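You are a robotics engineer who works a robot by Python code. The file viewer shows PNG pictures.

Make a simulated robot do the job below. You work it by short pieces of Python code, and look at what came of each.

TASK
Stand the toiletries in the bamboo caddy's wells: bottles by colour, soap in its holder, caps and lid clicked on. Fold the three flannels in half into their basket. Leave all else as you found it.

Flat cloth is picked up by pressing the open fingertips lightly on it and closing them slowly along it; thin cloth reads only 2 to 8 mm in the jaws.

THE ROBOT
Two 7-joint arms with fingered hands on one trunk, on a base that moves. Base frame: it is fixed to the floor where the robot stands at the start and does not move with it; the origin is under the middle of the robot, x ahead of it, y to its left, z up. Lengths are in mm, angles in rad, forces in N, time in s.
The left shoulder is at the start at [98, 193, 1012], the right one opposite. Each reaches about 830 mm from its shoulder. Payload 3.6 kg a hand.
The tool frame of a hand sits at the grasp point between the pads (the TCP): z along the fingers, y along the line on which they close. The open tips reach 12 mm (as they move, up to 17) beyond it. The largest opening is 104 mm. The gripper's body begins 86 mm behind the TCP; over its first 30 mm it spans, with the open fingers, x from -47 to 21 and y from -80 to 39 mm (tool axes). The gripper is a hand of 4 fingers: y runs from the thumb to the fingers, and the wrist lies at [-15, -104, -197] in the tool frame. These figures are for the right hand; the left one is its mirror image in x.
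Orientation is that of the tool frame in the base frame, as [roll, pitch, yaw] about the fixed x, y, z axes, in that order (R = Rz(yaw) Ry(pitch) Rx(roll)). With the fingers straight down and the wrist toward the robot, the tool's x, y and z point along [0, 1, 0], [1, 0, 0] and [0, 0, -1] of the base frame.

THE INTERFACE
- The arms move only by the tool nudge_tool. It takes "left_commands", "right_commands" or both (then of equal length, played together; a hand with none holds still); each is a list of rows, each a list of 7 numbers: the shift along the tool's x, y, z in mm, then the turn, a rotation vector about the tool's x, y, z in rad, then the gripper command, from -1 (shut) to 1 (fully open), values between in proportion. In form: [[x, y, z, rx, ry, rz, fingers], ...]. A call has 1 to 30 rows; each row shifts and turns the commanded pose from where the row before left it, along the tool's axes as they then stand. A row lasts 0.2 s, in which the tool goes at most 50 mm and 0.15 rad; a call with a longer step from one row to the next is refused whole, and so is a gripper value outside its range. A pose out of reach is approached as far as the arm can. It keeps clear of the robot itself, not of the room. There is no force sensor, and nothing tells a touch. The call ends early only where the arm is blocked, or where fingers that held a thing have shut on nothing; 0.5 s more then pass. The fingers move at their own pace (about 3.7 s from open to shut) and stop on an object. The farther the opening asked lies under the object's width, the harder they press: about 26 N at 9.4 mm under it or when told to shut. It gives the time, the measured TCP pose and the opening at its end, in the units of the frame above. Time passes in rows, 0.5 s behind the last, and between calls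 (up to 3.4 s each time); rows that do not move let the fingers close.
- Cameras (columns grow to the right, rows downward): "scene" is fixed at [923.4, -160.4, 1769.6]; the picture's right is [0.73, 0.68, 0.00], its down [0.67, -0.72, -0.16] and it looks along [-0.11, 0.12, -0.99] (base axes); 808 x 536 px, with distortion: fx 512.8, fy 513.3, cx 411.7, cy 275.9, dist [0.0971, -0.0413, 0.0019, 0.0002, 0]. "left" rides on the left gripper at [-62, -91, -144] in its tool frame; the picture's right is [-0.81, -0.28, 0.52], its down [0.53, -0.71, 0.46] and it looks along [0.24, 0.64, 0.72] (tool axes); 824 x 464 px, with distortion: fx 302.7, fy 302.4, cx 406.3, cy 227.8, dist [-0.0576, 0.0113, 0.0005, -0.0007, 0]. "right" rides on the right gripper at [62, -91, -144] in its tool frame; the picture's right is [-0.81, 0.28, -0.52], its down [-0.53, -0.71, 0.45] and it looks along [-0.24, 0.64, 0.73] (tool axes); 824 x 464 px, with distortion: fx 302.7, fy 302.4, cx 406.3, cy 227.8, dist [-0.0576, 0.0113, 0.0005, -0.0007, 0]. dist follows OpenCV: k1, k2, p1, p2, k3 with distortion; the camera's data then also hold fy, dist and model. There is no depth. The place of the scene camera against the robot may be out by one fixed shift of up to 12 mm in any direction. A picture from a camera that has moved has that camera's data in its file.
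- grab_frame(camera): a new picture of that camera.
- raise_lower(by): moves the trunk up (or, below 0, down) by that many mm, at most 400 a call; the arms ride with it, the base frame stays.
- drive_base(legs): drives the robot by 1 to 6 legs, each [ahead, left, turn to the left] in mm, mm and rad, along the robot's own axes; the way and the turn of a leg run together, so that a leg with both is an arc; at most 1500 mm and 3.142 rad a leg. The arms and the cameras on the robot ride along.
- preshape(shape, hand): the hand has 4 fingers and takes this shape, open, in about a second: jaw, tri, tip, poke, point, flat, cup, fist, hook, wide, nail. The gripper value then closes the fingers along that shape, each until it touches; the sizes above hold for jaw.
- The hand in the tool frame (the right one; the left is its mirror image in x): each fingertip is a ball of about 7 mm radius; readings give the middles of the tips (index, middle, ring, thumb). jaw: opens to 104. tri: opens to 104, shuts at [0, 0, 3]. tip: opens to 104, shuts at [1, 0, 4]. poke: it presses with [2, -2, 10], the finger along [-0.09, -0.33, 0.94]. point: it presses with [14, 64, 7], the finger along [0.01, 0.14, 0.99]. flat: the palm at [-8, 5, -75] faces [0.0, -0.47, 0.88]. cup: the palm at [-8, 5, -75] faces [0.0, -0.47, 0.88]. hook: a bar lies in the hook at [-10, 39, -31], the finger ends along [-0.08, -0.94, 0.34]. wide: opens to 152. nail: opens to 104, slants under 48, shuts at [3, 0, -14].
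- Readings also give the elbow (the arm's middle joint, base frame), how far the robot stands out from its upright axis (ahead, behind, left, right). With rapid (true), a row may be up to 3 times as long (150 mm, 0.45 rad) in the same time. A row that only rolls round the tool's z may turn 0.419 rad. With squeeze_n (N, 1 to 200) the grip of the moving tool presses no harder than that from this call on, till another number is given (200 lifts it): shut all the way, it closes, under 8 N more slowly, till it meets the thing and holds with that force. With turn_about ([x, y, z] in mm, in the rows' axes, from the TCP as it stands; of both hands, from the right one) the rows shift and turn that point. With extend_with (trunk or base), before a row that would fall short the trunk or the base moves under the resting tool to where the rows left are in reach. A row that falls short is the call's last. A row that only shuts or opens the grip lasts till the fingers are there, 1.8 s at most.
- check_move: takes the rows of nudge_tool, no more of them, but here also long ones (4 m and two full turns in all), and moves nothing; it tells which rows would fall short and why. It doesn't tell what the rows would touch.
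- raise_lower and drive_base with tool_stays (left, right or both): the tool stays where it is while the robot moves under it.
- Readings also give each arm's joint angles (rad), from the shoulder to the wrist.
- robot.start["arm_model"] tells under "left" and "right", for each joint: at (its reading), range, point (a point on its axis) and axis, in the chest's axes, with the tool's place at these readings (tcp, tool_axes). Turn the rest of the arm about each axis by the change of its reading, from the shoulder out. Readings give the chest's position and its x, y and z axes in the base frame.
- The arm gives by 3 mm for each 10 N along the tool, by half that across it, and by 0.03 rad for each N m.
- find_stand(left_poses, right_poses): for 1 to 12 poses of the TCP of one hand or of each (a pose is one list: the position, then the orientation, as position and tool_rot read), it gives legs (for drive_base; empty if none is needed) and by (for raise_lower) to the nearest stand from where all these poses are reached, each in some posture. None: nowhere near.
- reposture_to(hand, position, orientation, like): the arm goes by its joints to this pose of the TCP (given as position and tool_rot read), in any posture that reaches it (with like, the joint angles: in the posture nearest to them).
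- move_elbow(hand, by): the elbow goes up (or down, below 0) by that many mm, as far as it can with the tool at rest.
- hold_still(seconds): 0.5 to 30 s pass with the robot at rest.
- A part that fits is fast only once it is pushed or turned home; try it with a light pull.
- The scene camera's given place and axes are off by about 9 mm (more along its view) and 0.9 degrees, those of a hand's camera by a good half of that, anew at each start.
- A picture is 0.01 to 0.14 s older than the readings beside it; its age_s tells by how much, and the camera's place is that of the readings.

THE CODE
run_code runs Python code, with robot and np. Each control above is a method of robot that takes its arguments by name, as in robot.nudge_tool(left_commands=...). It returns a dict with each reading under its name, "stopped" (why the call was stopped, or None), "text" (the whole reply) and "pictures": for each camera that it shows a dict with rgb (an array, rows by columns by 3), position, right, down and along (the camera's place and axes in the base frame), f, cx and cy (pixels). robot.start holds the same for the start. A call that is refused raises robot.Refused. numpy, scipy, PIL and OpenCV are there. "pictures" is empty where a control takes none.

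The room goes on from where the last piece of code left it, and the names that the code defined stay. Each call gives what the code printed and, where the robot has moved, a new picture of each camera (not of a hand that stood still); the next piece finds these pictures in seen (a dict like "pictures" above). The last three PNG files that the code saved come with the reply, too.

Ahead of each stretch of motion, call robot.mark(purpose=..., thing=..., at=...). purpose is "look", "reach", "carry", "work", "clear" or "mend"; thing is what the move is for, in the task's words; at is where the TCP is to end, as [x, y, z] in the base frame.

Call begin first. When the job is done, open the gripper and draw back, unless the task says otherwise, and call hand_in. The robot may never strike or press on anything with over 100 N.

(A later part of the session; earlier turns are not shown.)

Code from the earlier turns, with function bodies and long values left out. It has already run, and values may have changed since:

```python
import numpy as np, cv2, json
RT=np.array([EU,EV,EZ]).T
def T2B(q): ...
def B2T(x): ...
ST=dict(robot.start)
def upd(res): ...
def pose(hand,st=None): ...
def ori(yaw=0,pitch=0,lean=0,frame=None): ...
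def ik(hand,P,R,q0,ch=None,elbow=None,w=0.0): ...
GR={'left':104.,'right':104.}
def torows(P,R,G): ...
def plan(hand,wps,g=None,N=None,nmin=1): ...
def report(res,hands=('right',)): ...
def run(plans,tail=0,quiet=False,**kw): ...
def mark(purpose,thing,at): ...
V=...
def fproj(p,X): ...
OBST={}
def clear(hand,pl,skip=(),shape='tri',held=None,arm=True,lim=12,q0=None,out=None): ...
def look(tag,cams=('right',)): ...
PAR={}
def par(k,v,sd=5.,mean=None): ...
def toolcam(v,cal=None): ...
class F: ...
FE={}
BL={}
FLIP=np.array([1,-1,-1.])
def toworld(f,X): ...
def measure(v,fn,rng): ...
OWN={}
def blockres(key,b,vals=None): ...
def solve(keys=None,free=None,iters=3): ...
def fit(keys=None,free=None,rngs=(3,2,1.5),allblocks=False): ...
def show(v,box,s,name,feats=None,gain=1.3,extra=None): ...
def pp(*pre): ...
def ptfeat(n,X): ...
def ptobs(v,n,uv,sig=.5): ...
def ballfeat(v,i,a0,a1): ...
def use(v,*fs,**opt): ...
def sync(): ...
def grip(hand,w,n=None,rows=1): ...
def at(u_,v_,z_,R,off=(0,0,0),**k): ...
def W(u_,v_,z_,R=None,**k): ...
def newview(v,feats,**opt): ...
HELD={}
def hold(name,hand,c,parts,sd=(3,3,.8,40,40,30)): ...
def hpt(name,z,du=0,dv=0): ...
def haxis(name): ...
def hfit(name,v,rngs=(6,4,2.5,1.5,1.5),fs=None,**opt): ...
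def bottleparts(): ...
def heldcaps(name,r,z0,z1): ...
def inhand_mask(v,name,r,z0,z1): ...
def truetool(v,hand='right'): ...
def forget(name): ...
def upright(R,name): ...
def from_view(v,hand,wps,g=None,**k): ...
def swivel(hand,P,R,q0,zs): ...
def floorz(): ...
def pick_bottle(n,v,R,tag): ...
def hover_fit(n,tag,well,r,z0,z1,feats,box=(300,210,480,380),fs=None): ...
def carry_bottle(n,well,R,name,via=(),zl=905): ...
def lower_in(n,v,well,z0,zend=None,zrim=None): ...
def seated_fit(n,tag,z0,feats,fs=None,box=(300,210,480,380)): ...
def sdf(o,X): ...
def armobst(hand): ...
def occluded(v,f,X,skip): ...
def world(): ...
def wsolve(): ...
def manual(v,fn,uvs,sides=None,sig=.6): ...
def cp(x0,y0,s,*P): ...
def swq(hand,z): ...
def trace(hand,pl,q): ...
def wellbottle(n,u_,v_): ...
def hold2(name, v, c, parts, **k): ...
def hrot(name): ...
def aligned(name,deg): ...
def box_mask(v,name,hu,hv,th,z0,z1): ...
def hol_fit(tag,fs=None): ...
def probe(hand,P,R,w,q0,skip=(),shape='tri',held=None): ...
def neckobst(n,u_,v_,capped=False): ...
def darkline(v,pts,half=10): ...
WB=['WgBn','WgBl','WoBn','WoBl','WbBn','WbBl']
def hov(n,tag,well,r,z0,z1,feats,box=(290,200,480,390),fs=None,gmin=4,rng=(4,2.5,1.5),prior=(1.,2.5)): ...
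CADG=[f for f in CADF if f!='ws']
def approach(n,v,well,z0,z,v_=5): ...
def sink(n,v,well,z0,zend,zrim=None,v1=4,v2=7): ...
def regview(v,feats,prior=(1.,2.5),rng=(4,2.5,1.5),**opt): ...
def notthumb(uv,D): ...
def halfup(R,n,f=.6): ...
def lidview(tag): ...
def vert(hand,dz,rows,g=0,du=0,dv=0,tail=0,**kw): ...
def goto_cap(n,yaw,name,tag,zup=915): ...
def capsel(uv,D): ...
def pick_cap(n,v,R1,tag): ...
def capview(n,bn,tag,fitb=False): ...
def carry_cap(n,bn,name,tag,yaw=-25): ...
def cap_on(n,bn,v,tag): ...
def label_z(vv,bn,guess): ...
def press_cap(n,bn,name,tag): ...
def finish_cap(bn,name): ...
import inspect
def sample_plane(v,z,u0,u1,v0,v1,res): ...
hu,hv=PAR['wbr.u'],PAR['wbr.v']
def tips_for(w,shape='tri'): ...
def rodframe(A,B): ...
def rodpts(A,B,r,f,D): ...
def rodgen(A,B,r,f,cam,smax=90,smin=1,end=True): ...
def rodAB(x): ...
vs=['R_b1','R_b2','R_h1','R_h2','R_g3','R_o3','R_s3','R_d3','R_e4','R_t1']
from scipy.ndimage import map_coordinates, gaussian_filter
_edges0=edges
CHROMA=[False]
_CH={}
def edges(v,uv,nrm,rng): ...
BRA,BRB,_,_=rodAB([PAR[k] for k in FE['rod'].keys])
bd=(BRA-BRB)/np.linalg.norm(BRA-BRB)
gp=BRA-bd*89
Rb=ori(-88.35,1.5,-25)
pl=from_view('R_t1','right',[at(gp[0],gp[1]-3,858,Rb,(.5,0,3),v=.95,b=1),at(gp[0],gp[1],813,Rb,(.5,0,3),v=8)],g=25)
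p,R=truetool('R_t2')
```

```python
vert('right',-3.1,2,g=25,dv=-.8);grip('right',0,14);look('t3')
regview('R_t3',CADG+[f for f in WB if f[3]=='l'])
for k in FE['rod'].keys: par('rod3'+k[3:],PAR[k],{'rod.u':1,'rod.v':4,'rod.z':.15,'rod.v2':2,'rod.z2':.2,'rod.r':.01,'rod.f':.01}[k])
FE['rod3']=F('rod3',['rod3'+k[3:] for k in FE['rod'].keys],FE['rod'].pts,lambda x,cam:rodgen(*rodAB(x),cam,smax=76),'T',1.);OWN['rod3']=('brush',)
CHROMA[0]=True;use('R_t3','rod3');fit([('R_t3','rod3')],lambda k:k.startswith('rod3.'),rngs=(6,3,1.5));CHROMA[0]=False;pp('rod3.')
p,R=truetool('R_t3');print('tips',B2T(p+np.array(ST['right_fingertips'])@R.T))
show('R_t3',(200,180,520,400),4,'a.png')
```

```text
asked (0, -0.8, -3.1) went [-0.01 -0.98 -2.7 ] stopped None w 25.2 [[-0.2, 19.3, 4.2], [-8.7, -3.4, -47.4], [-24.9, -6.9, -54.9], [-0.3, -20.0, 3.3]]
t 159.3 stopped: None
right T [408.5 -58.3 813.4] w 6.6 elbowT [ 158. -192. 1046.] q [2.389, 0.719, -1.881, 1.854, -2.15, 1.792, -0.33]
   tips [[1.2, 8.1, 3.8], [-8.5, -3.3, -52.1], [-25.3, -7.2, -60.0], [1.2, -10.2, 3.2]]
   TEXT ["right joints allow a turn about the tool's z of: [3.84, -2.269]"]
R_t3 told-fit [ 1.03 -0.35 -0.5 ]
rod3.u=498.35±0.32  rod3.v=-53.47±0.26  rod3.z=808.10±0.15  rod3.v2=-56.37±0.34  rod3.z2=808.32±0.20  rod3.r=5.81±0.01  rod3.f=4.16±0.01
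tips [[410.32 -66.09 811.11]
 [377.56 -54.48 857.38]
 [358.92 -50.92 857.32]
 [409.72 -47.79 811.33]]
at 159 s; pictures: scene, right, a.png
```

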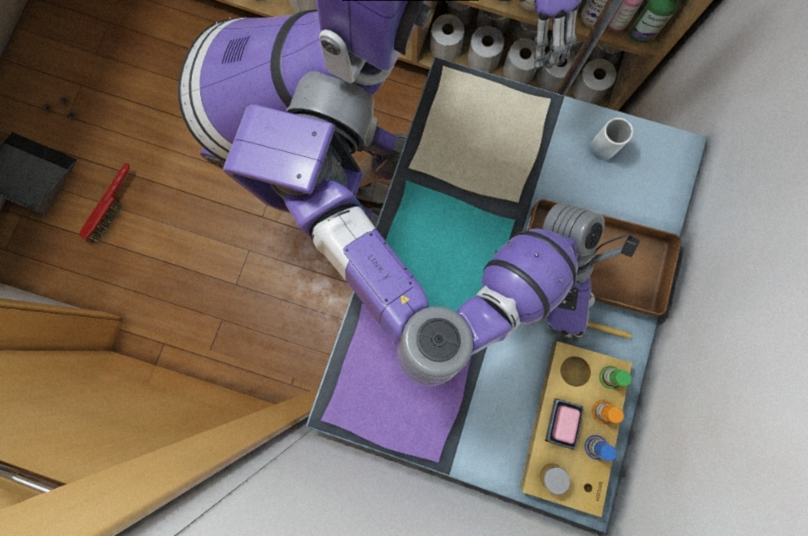

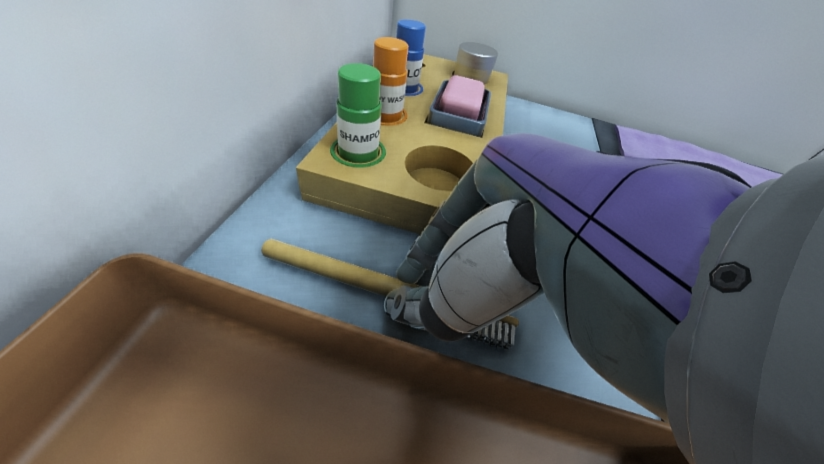

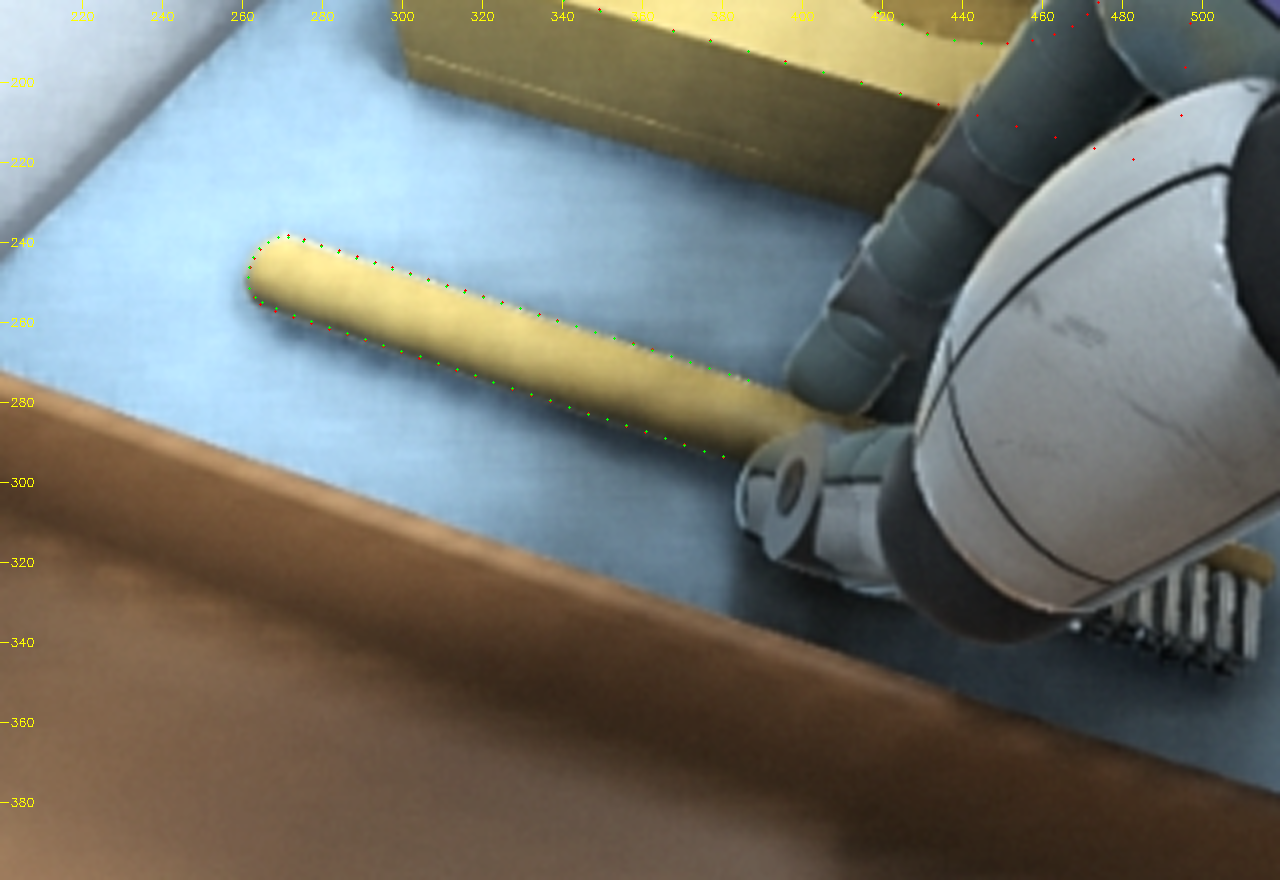

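```python
A3,B3,rr_,rf_=rodAB([PAR[k] for k in FE['rod3'].keys]);bd=(A3-B3)/np.linalg.norm(A3-B3);LG=88.4;G3=A3-bd*LG
OBST.pop('brush')
hold2('rod','R_t3',G3,[],sd=(.6,.6,1.2,1,40,40))
H_=HELD['rod'];xf_=H_['xf']
def rodtool(x=None):
    x=np.array([PAR[k] for k in HELD['rod']['ks']]) if x is None else x
    Q=HELD['rod']['xf'](x,np.array([A3-G3,[0,0,0.]]));return Q[0],Q[1]
FE['h_rod0']=F('h_rod0',H_['ks'],lambda x,D:rodpts(*rodtool(x),rr_,rf_,D)*FLIP,lambda x,cam:rodgen(*rodtool(x),rr_,rf_,cam*FLIP,smax=74),'tool');H_['fs']=['h_rod0']
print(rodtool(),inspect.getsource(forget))
def rodheld():
    A,B=rodtool();a=(A-B)/LG;return [(A-a*5,B-a*50,6),(B-a*42+[0,-7,0],B-a*62+[0,-7,0],9)]
mark('carry','toothbrush',T2B([hu,hv,901]))
p,R=pose('right');c=B2T(p)
pl=plan('right',[W(c[0],c[1],c[2]+10,R,v=5,b=2),W(c[0],c[1],c[2]+45,R,v=14)],g=0)
run({'right':pl});look('t4')
CHROMA[0]=True;hfit('rod','R_t4',rngs=(6,3,1.5),nomask=True);CHROMA[0]=False
print(rodtool());show('R_t4',(200,180,520,400),4,'a.png')
```

```text
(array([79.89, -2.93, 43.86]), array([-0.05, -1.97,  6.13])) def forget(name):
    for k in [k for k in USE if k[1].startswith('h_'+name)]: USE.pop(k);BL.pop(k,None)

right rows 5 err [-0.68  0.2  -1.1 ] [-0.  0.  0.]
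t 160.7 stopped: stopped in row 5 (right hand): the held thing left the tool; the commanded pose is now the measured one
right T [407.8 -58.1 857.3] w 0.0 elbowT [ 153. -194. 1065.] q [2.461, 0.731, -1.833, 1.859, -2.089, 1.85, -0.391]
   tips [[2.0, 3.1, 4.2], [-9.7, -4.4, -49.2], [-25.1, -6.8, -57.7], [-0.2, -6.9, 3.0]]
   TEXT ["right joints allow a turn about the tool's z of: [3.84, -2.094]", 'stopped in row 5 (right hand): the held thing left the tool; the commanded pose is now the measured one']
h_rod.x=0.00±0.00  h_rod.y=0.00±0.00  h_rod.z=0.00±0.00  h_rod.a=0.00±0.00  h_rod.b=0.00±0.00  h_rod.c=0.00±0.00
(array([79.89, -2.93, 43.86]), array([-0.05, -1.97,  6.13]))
at 161 s; pictures: scene, right, a.png
```

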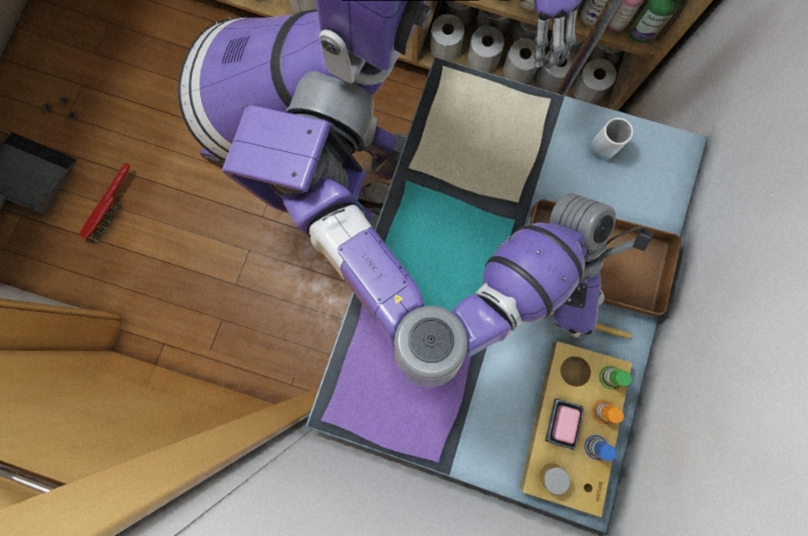

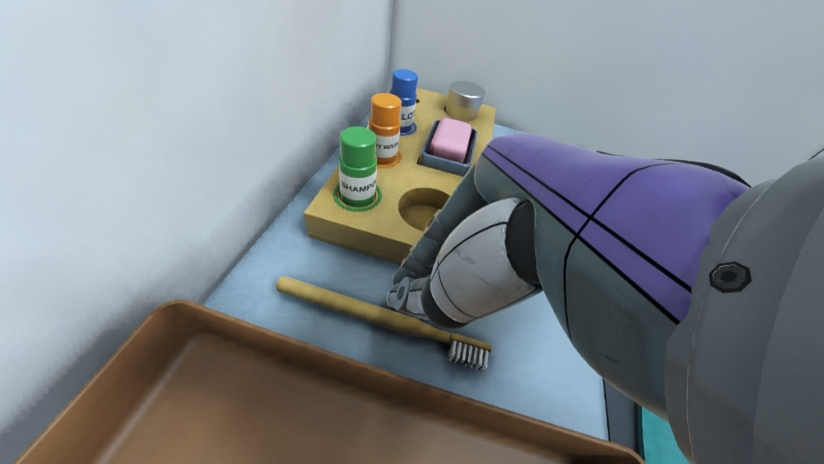

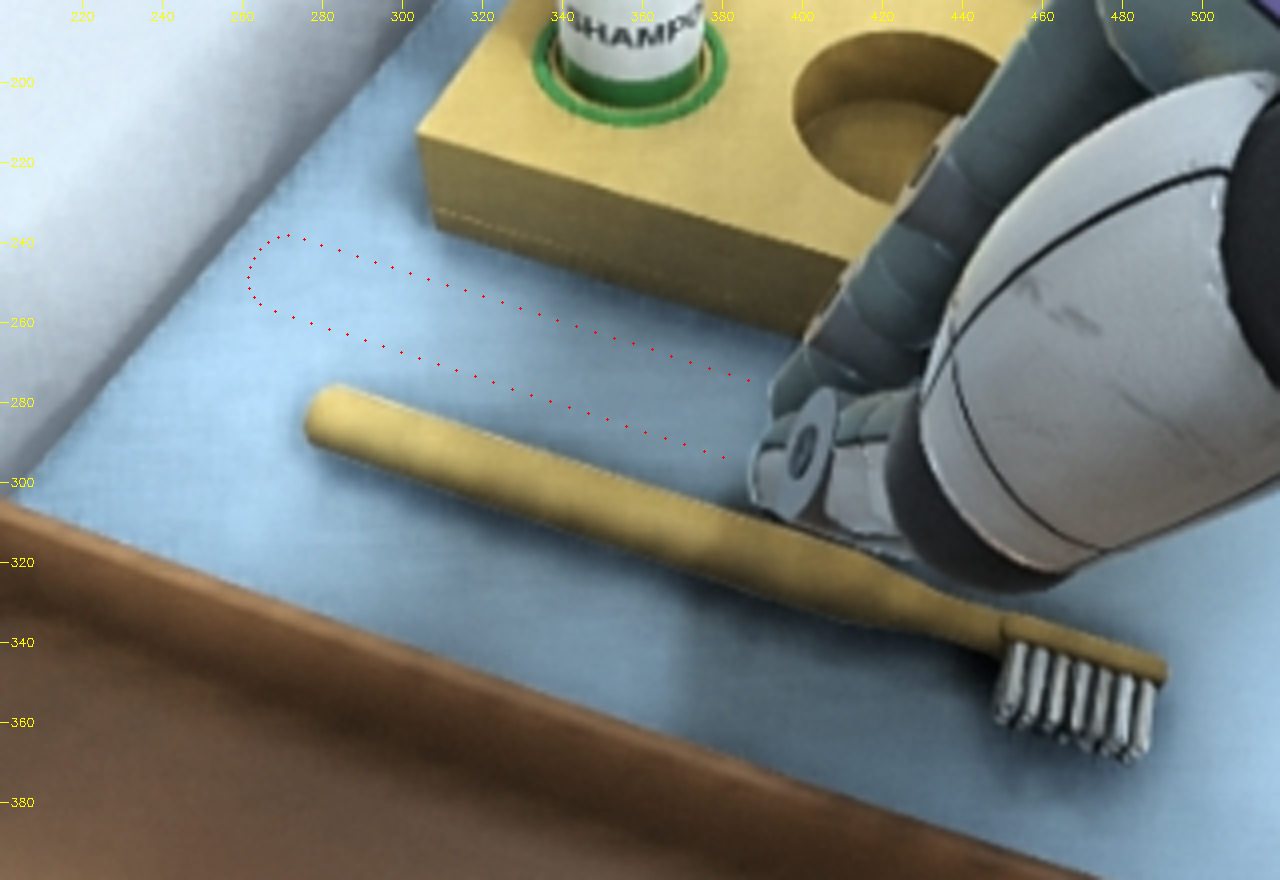

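```python
forget('rod');print(PAR['cap.r'])
regview('R_t4',CADG+[f for f in WB if f[3]=='l'])
def rodfit(v,n,src,smax=90):
    for k in FE['rod'].keys: par(n+k[3:],PAR[src+k[3:]],{'rod.u':1,'rod.v':4,'rod.z':.1,'rod.v2':2,'rod.z2':.1,'rod.r':.01,'rod.f':.01}[k])
    FE[n]=F(n,[n+k[3:] for k in FE['rod'].keys],FE['rod'].pts,lambda x,cam:rodgen(*rodAB(x),cam,smax=smax),'T',1.);OWN[n]=('brush',)
    CHROMA[0]=True;use(v,n);fit([(v,n)],lambda k:k.startswith(n+'.'),rngs=(6,3,1.5));CHROMA[0]=False;pp(n+'.')
    return rodAB([PAR[k] for k in FE[n].keys])
A4,B4,_,_=rodfit('R_t4','rod4','rod3');bd=(A4-B4)/np.linalg.norm(A4-B4);gp=A4-bd*88
Rb=ori(-90+np.degrees(np.arctan2(bd[1],bd[0])),1.5,-25)
mark('mend','toothbrush',at(gp[0],gp[1],809.5,Rb,(.5,-1,3.6))['p'])
pl=from_view('R_t4','right',[at(gp[0],gp[1],822,Rb,(.5,-1,3.6),v=8,b=1),at(gp[0],gp[1],811.5,Rb,(.5,-1,3.6),v=5)],g=21)
print(len(pl[0])-1)
run({'right':pl},tail=1)
vert('right',-4.2,3,g=21);look('t5');regview('R_t5',CADG+[f for f in WB if f[3]=='l'])
p,R=truetool('R_t5');print('tips',B2T(p+np.array(ST['right_fingertips'])@R.T),'gp',gp)
show('R_t5',(340,220,480,350),8,'a.png',['rod4'])
```

```text
12.175151118852641
R_t4 told-fit [ 0.89 -0.28 -0.18]
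rod4.u=498.17±0.33  rod4.v=-53.48±0.26  rod4.z=808.10±0.10  rod4.v2=-56.96±0.34  rod4.z2=808.32±0.10  rod4.r=5.81±0.01  rod4.f=4.16±0.01
7
right rows 8 err [ 1.68 -0.23  0.33] [-0.11 -0.39  0.13]
t 163.4 stopped: None
right T [410.  -57.8 814.9] w 21.9 elbowT [ 159. -188. 1056.] q [2.435, 0.705, -1.937, 1.85, -2.124, 1.765, -0.319]
   tips [[-0.4, 17.9, 3.8], [-9.7, -4.7, -47.2], [-25.6, -6.2, -55.6], [0.3, -17.8, 3.2]]
   TEXT ["right joints allow a turn about the tool's z of: [3.84, -2.269]"]
asked (0, 0, -4.2) went [-0.24  0.66 -1.7 ] stopped None w 22.4 [[-0.4, 17.9, 3.8], [-9.7, -4.7, -47.2], [-25.6, -6.2, -55.6], [0.3, -17.8, 3.2]]
R_t5 told-fit [ 0.87 -0.1  -0.82]
tips [[410.55 -74.98 810.82]
 [379.73 -52.18 852.4 ]
 [361.74 -51.11 853.15]
 [410.04 -39.27 810.85]] gp [410.23 -56.6  808.3 ]
at 164 s; pictures: scene, right, a.png
```

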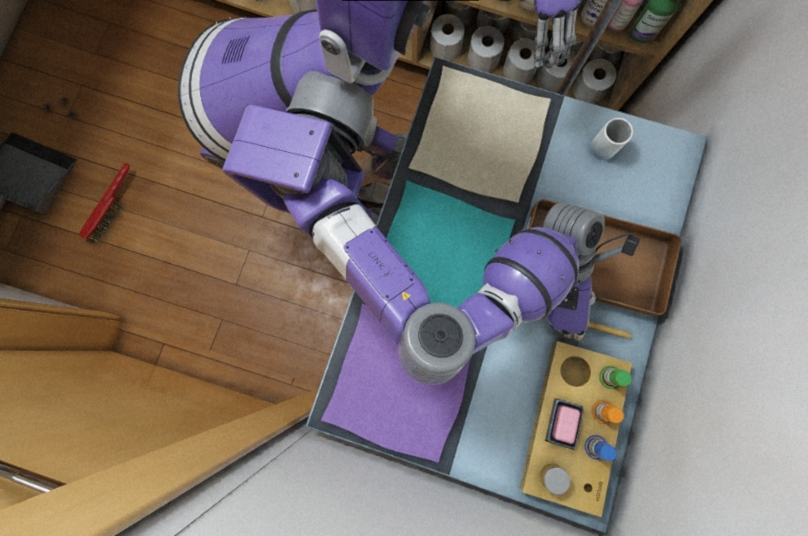

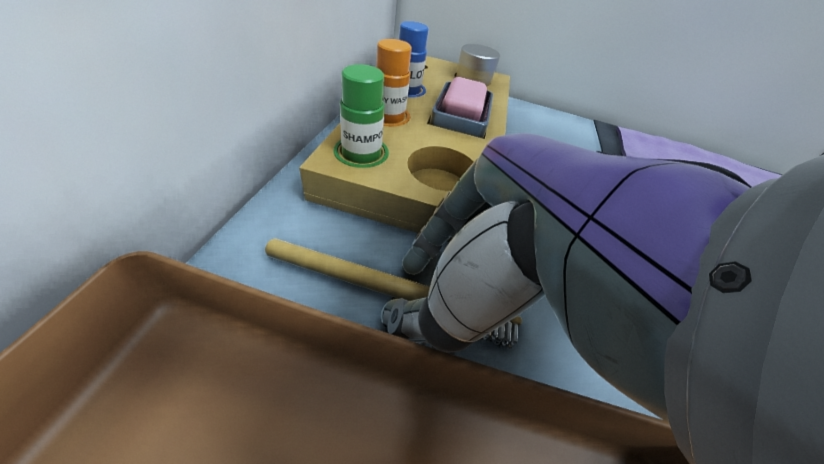

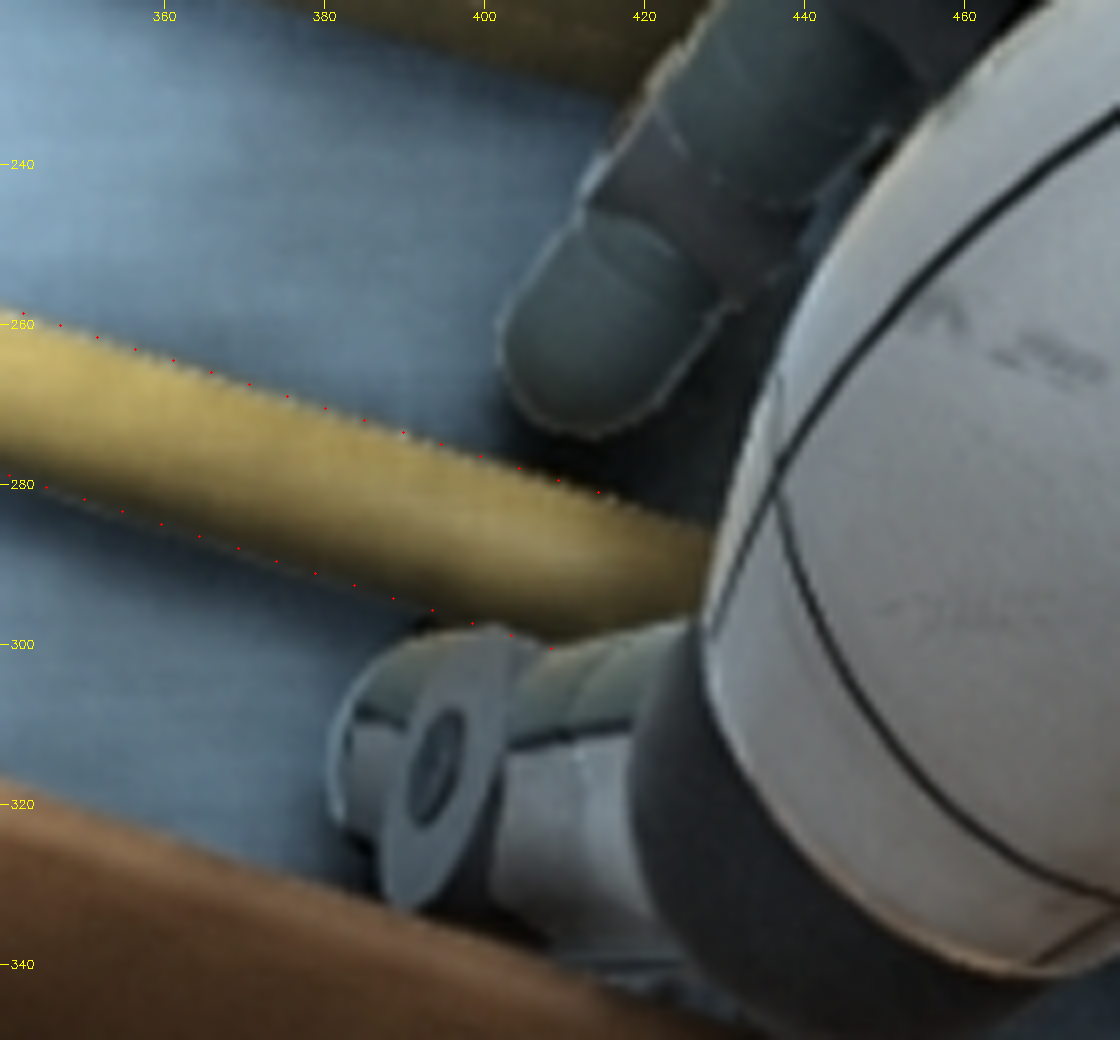

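```python
vert('right',1.9,1,g=21,dv=.4);grip('right',0,4,rows=2);look('t6');regview('R_t6',CADG+[f for f in WB if f[3]=='l'])
p,R=truetool('R_t6');print('tips',B2T(p+np.array(ST['right_fingertips'])@R.T),'gp',gp)
A6,B6,_,_=rodfit('R_t6','rod6','rod4',74)
show('R_t6',(340,220,480,350),8,'a.png',extra=fproj(toolcam('R_t6'),np.array(ST['right_fingertips'])[[0,3]]))
```

```text
asked (0, 0.4, 1.9) went [-0.17 -0.14 -0.2 ] stopped None w 22.6 [[-0.4, 17.9, 3.8], [-9.7, -4.7, -47.2], [-25.6, -6.2, -55.6], [0.3, -17.8, 3.2]]
t 166.2 stopped: None
right T [409.5 -57.7 813.3] w 3.9 elbowT [ 159. -188. 1055.] q [2.429, 0.705, -1.937, 1.852, -2.128, 1.765, -0.314]
   tips [[1.0, 10.3, 4.1], [-8.1, -3.8, -53.4], [-25.0, -6.7, -61.1], [1.2, -11.0, 3.2]]
   TEXT ["right joints allow a turn about the tool's z of: [3.84, -2.269]"]
R_t6 told-fit [ 0.95 -0.33 -0.74]
tips [[411.41 -67.66 811.  ]
 [378.31 -53.19 858.78]
 [359.68 -50.74 858.47]
 [410.7  -46.36 811.39]] gp [410.23 -56.6  808.3 ]
rod6.u=498.17±0.31  rod6.v=-53.14±0.25  rod6.z=808.09±0.10  rod6.v2=-56.93±0.34  rod6.z2=808.32±0.10  rod6.r=5.81±0.01  rod6.f=4.16±0.01
at 166 s; pictures: scene, right, a.png
```

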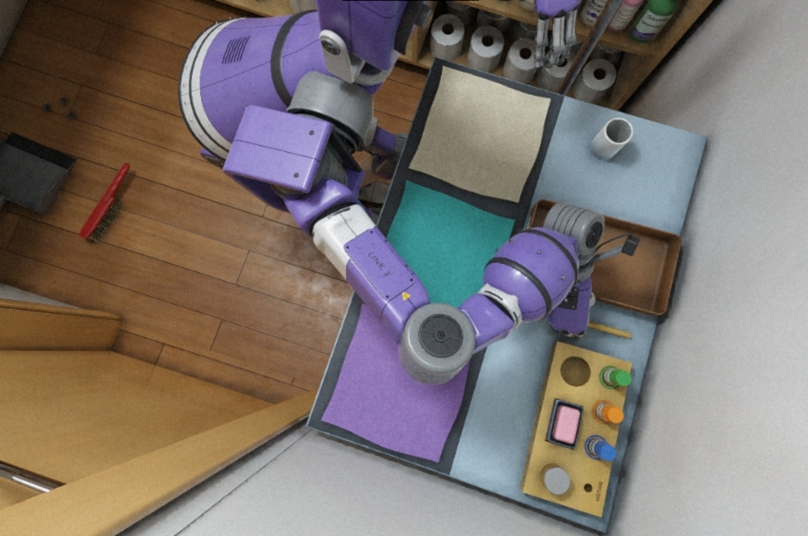

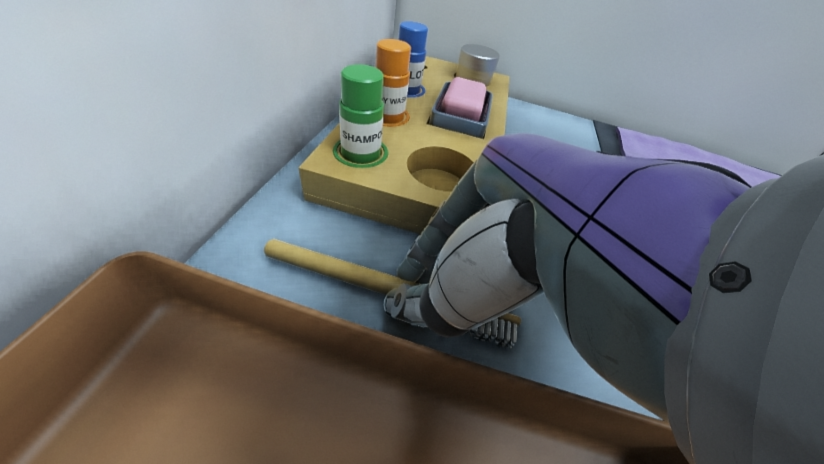

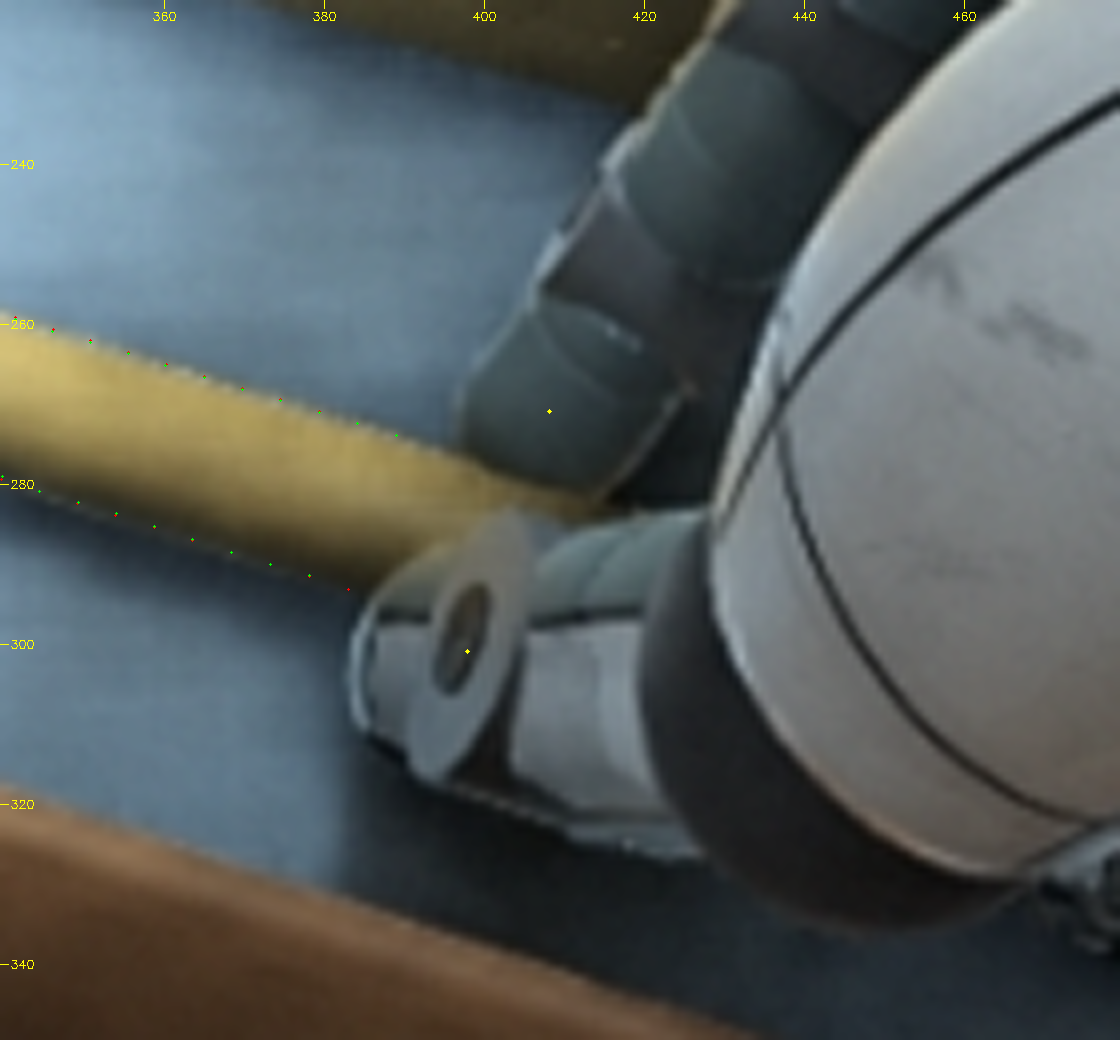

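```python
A3,B3=A6,B6;bd=(A3-B3)/np.linalg.norm(A3-B3);LG=87.2;G3=A3-bd*LG
hold2('rod','R_t6',G3,[],sd=(.6,.6,1.2,1,40,40));H_=HELD['rod']
FE['h_rod0']=F('h_rod0',H_['ks'],lambda x,D:rodpts(*rodtool(x),rr_,rf_,D)*FLIP,lambda x,cam:rodgen(*rodtool(x),rr_,rf_,cam*FLIP,smax=74),'tool');H_['fs']=['h_rod0']
mark('carry','toothbrush',T2B([hu,hv,901]))
p,R=pose('right');c=B2T(p)
pl=plan('right',[W(c[0],c[1],c[2]+10,R,v=4,b=2),W(c[0],c[1],c[2]+48,R,v=9)],g=0)
run({'right':pl});look('t7')
CHROMA[0]=True;hfit('rod','R_t7',rngs=(6,3,1.5),nomask=True);CHROMA[0]=False
print(rodtool());show('R_t7',(200,180,520,400),4,'a.png')
```

```text
right rows 7 err [  0.27   0.1  -12.4 ] [ 0.  0. -0.]
t 167.7 stopped: stopped in row 6 (right hand): the held thing left the tool; the commanded pose is now the measured one
right T [409.7 -57.6 848.9] w 0.0 elbowT [ 155. -191. 1070.] q [2.489, 0.714, -1.899, 1.855, -2.079, 1.808, -0.367]
   tips [[1.5, 5.9, 3.5], [-7.9, -3.8, -49.6], [-25.1, -7.0, -58.2], [0.4, -5.0, 3.2]]
   TEXT ["right joints allow a turn about the tool's z of: [3.84, -2.094]", 'stopped in row 6 (right hand): the held thing left the tool; the commanded pose is now the measured one']
h_rod.x=-0.14±0.60  h_rod.y=1.70±0.46  h_rod.z=-3.62±0.88  h_rod.a=-0.00±1.00  h_rod.b=12.05±35.37  h_rod.c=23.35±19.56
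(array([76.56, -6.07, 47.66]), array([-1.76, -2.71,  9.46]))
at 168 s; pictures: scene, right, a.png
```

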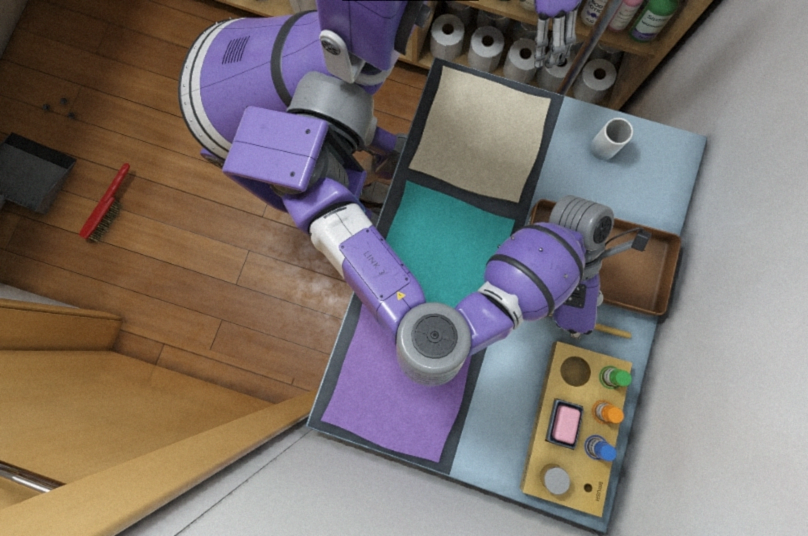

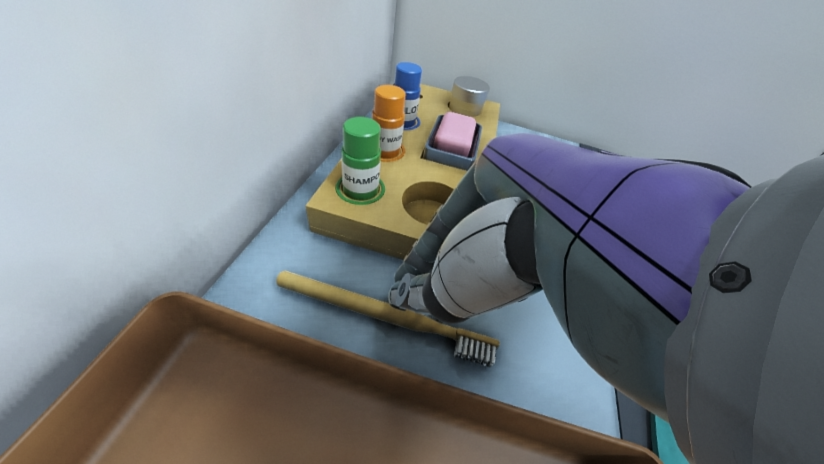

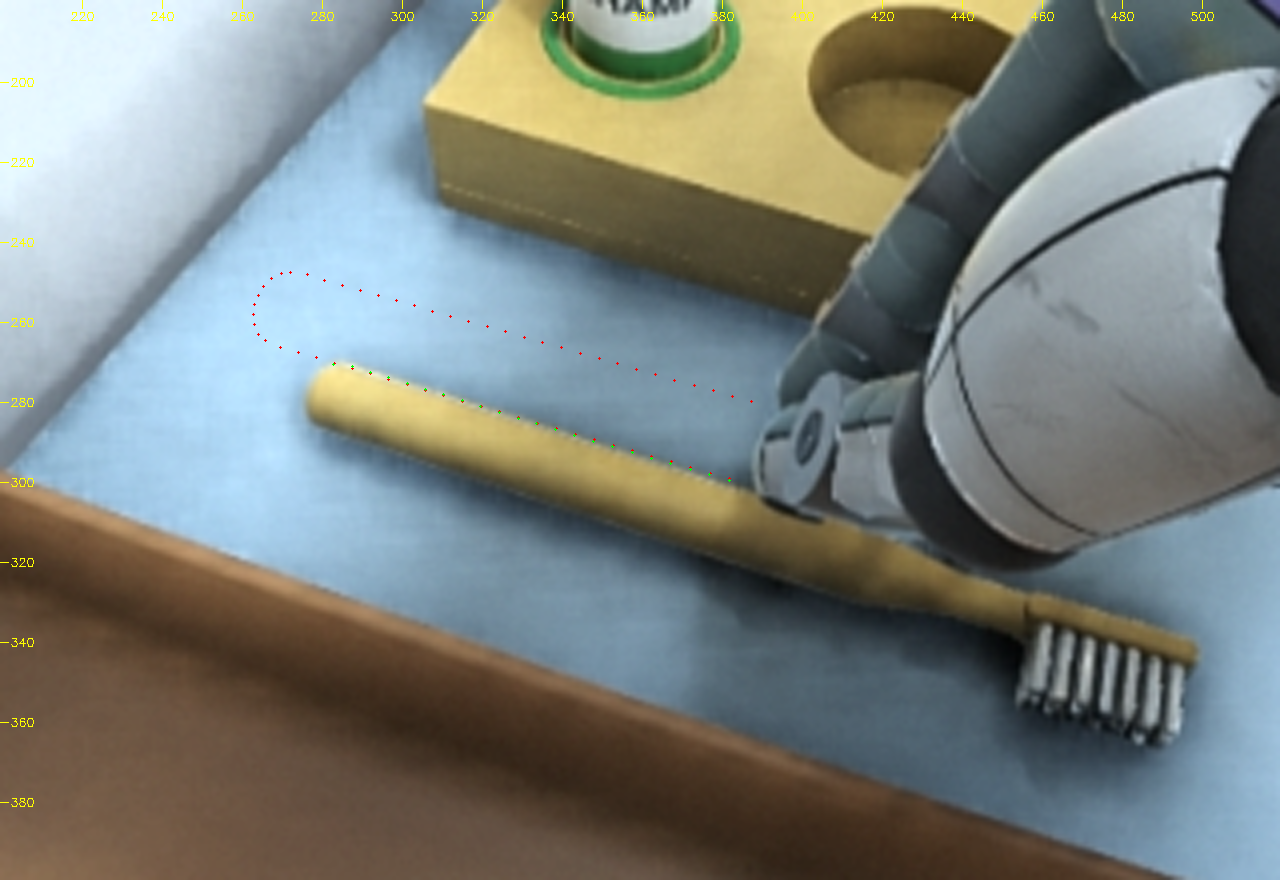

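```python
forget('rod')
def tips_for(w,shape='tri'):
    h=w/2+7.3
    if shape=='jaw': return [[6,h,3.5],[-11,h,4],[-28,h+1,0],[0,-h,2.5]]
    if shape=='tip': return [[1,h,3.5],[-9,-4,-50],[-25,-7,-57],[0,-h,3]]
    if shape=='nail': return [[3,h,-14],[-9,-4,-50],[-25,-7,-57],[3,-h,-14]]
    return [[8.3,h,3],[-9,h,4],[-26,-6,-52],[0,-h,2.5]]
qn=np.array([2.36,0.92,-1.55,1.48,-2.05,1.36,-2.1])
for a,Lg in[(0,97),(6,97),(12,97),(15,97)]:
  d=np.array([np.cos(np.radians(a)),0,np.sin(np.radians(a))]);end=np.array([3,0,-14.])+d*Lg
  print('a',a,'L',Lg)
  for yaw in range(-15,16,5):
    R_=ori(yaw,0,90-a);w=at(hu,hv,floorz()+2,R_,end)
    cl,e,q=probe('right',w['p'],R_,11,qn,skip=('brush',),shape='nail');
    _,_,E,Wp=ik('right',w['p'],R_,q)
    print(yaw,cl,e,q,'elbow',B2T(E).round(),'wrist',B2T(Wp).round())
  R_=ori(-88,0,-a);w=at(401,-57,810.5,R_,(3,0,-14));cl,e,q=probe('right',w['p'],R_,22,np.array(ST['right_joint angles']),shape='nail');print('pick',cl,e,q)
```

```text
a 0 L 97
-15 {'caddy': -8.0, 'oBn': -2.1, 'gBn': -0.8, 'back': 2.0, 'bBn': 4.2, 'holder': 9.6, 'gB': 12.9} 0.0 [ 2.4   0.66 -2.25  1.12 -2.76  1.52 -2.71] elbow [ 167. -181. 1040.] wrist [ 427. -120.  929.]
-10 {'caddy': -8.0, 'oBn': 0.6, 'bBn': 4.2, 'holder': 5.1, 'back': 8.7, 'gBn': 10.8, 'soap': 12.7} 0.0 [ 2.42  0.73 -2.25  1.23 -2.83  1.49 -2.7 ] elbow [ 154. -198. 1044.] wrist [ 409. -125.  929.]
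-5 {'caddy': -8.0, 'holder': -0.4, 'bBn': 4.0, 'oBn': 5.2, 'soap': 6.8} 0.0 [ 2.48  0.77 -2.32  1.33 -2.86  1.44 -2.65] elbow [ 143. -210. 1055.] wrist [ 392. -132.  929.]
0 {'caddy': -8.0, 'holder': -6.0, 'soap': 2.1, 'bBn': 3.0, 'oBn': 7.2} 0.0 [ 2.58  0.78 -2.47  1.41 -2.86  1.37 -2.57] elbow [ 135. -214. 1073.] wrist [ 376. -140.  929.]
5 {'caddy': -4.7, 'holder': -2.4, 'bBn': 1.4, 'soap': 4.9, 'oBn': 9.8} 7.8 [ 2.65  0.78 -2.57  1.46 -2.86  1.29 -2.52] elbow [ 130. -215. 1087.] wrist [ 366. -146.  934.]
10 {'caddy': 0.4, 'bBn': 0.4, 'holder': 7.2, 'oBn': 12.5, 'soap': 13.3} 24.3 [ 2.68  0.8  -2.57  1.48 -2.86  1.23 -2.54] elbow [ 124. -220. 1092.] wrist [ 363. -150.  945.]
15 {'bBn': 0.4, 'caddy': 5.2} 39.8 [ 2.72  0.83 -2.57  1.5  -2.86  1.15 -2.58] elbow [ 115. -226. 1097.] wrist [ 359. -156.  958.]
pick {'table': -1.7, 'basket': 6.7, 'caddy': 7.6} 0.0 [ 2.39  0.59 -1.88  1.51 -1.84  1.86 -0.73]
a 6 L 97
-15 {'back': 2.6, 'caddy': 7.6, 'bBn': 9.5, 'oBn': 10.7, 'gBn': 14.1} 0.0 [ 2.42  0.69 -2.19  1.14 -2.72  1.5  -2.71] elbow [ 161. -188. 1044.] wrist [ 426. -122.  948.]
-10 {'caddy': 7.6, 'back': 9.1, 'bBn': 9.7, 'oBn': 12.9} 0.0 [ 2.44  0.76 -2.18  1.25 -2.78  1.46 -2.7 ] elbow [ 148. -205. 1047.] wrist [ 409. -128.  948.]
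-5 {'caddy': 7.6, 'bBn': 10.2, 'holder': 12.4, 'soap': 14.2} 0.0 [ 2.45  0.83 -2.17  1.34 -2.85  1.42 -2.71] elbow [ 134. -221. 1047.] wrist [ 392. -135.  948.]
0 {'caddy': 7.6, 'holder': 8.1, 'soap': 9.4, 'bBn': 10.6} 0.0 [ 2.53  0.86 -2.28  1.42 -2.86  1.34 -2.66] elbow [ 123. -230. 1060.] wrist [ 376. -143.  948.]
5 {'holder': 8.5, 'bBn': 8.8, 'caddy': 9.3, 'soap': 10.3} 0.0 [ 2.65  0.86 -2.46  1.49 -2.86  1.25 -2.56] elbow [ 116. -232. 1081.] wrist [ 361. -153.  948.]
10 {'bBn': 8.1, 'caddy': 13.8, 'holder': 14.9} 8.3 [ 2.72  0.85 -2.57  1.52 -2.86  1.17 -2.52] elbow [ 109. -233. 1095.] wrist [ 352. -161.  954.]
15 {'bBn': 8.1} 22.6 [ 2.76  0.89 -2.57  1.54 -2.86  1.08 -2.57] elbow [ 100. -239. 1098.] wrist [ 348. -168.  966.]
pick {'table': -1.7, 'basket': 6.5, 'caddy': 7.6} 0.0 [ 2.4   0.63 -1.89  1.61 -1.89  1.82 -0.62]
a 12 L 97
-15 {'back': 3.3, 'bBn': 14.3} 0.0 [ 2.43  0.72 -2.13  1.16 -2.67  1.47 -2.71] elbow [ 155. -195. 1048.] wrist [ 425. -127.  967.]
-10 {'back': 9.6, 'bBn': 14.7} 0.0 [ 2.44  0.79 -2.12  1.26 -2.73  1.43 -2.71] elbow [ 142. -212. 1049.] wrist [ 408. -133.  967.]
-5 {} 0.0 [ 2.45  0.86 -2.11  1.35 -2.79  1.38 -2.73] elbow [ 128. -227. 1049.] wrist [ 392. -140.  967.]
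0 {} 0.0 [ 2.45  0.93 -2.08  1.43 -2.85  1.32 -2.75] elbow [ 113. -242. 1046.] wrist [ 376. -148.  967.]
5 {} 0.0 [ 2.53  0.96 -2.18  1.49 -2.86  1.24 -2.71] elbow [ 101. -250. 1056.] wrist [ 361. -158.  967.]
10 {} 0.0 [ 2.67  0.96 -2.39  1.54 -2.86  1.13 -2.62] elbow [  93. -252. 1077.] wrist [ 347. -169.  967.]
15 {} 5.2 [ 2.79  0.94 -2.57  1.57 -2.86  1.02 -2.55] elbow [  87. -251. 1097.] wrist [ 337. -180.  971.]
pick {'table': -1.7, 'basket': 6.1, 'caddy': 7.6} 0.0 [ 2.4   0.66 -1.91  1.7  -1.96  1.78 -0.52]
a 15 L 97
-15 {'back': 3.8} 0.0 [ 2.43  0.74 -2.1   1.16 -2.65  1.46 -2.71] elbow [ 152. -199. 1049.] wrist [ 424. -130.  976.]
-10 {'back': 9.9} 0.0 [ 2.45  0.81 -2.09  1.27 -2.7   1.42 -2.72] elbow [ 139. -215. 1050.] wrist [ 407. -136.  976.]
-5 {} 0.0 [ 2.46  0.87 -2.08  1.35 -2.76  1.37 -2.74] elbow [ 125. -230. 1049.] wrist [ 391. -143.  976.]
0 {} 0.0 [ 2.45  0.94 -2.05  1.43 -2.81  1.3  -2.76] elbow [ 111. -244. 1046.] wrist [ 376. -151.  976.]
5 {} 0.0 [ 2.44  1.   -2.02  1.49 -2.86  1.23 -2.79] elbow [  96. -257. 1042.] wrist [ 361. -161.  976.]
10 {} 0.0 [ 2.55  1.03 -2.16  1.54 -2.86  1.13 -2.75] elbow [  84. -263. 1055.] wrist [ 348. -172.  976.]
15 {} 0.0 [ 2.73  1.02 -2.42  1.58 -2.86  1.01 -2.64] elbow [  77. -263. 1081.] wrist [ 335. -184.  976.]
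pick {'table': -1.7, 'basket': 5.8, 'caddy': 7.6} 0.0 [ 2.41  0.68 -1.91  1.74 -2.    1.77 -0.47]
at 168 s; pictures: none, as the robot has not moved
```

```python
regview('R_t7',CADG+[f for f in WB if f[3]=='l'])
A7,B7,_,_=rodfit('R_t7','rod7','rod6',66);bd=(A7-B7)/np.linalg.norm(A7-B7);gp=A7-bd*94
YB=-90+np.degrees(np.arctan2(bd[1],bd[0]));Rb=ori(YB,0,-10)
mark('mend','toothbrush',at(gp[0],gp[1],810,Rb,(3,0,-14))['p'])
pl=from_view('R_t7','right',[at(gp[0],gp[1]-3,863,Rb,(0,0,3))],g=30)
run({'right':pl})
res=upd(robot.preshape(shape='nail',hand='right'));report(res,('right',));GR['right']=104
grip('right',22,200,rows=2)
look('t8',('right','left','scene'));regview('R_t8',CADG+[f for f in WB if f[3]=='l'])
p,R=truetool('R_t8');print('tips',B2T(p+np.array(ST['right_fingertips'])@R.T),'gp',gp)
show('R_t8',(340,160,560,380),5,'a.png',gain=1.6,extra=fproj(toolcam('R_t8'),np.array(ST['right_fingertips'])))
```

```text
R_t7 told-fit [ 0.99 -0.28 -0.33]
rod7.u=498.08±0.31  rod7.v=-53.11±0.25  rod7.z=808.09±0.10  rod7.v2=-57.23±0.41  rod7.z2=808.32±0.10  rod7.r=5.81±0.01  rod7.f=4.16±0.01
right rows 5 err [ 0.88  0.27 -0.75] [-0.09 -0.09  0.14]
t 169.2 stopped: None
right T [404.5 -59.8 865.2] w 28.9 elbowT [ 161. -173. 1093.] q [2.56, 0.644, -1.916, 1.651, -1.834, 1.838, -0.639]
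   tips [[0.2, 21.9, 4.0], [-7.9, -4.0, -47.9], [-25.0, -7.3, -55.6], [-0.2, -23.9, 2.7]]
   TEXT ["right joints allow a turn about the tool's z of: [4.014, -2.094]"]
t 170.1 stopped: None
right T [404.6 -60.3 865.2] w 101.5 elbowT [ 161. -174. 1093.] q [2.56, 0.646, -1.916, 1.653, -1.836, 1.836, -0.641]
   tips [[0.0, 56.1, 3.2], [-7.9, -4.0, -47.9], [-25.0, -7.3, -55.6], [-0.4, -59.0, 2.7]]
t 172.2 stopped: None
right T [404.7 -60.2 865.2] w 22.3 elbowT [ 161. -174. 1093.] q [2.56, 0.646, -1.916, 1.653, -1.836, 1.836, -0.641]
   tips [[2.3, 18.7, -13.6], [-9.0, -4.1, -47.2], [-25.1, -6.6, -54.9], [1.7, -19.9, -14.6]]
   TEXT ["right joints allow a turn about the tool's z of: [4.014, -2.094]"]
R_t8 told-fit [ 1.25 -0.06 -0.81]
tips [[404.13 -78.83 879.81]
 [386.24 -56.75 910.94]
 [368.96 -54.99 915.75]
 [401.72 -40.29 880.67]] gp [404.16 -57.06 808.31]
at 172 s; pictures: scene, right, a.png
```

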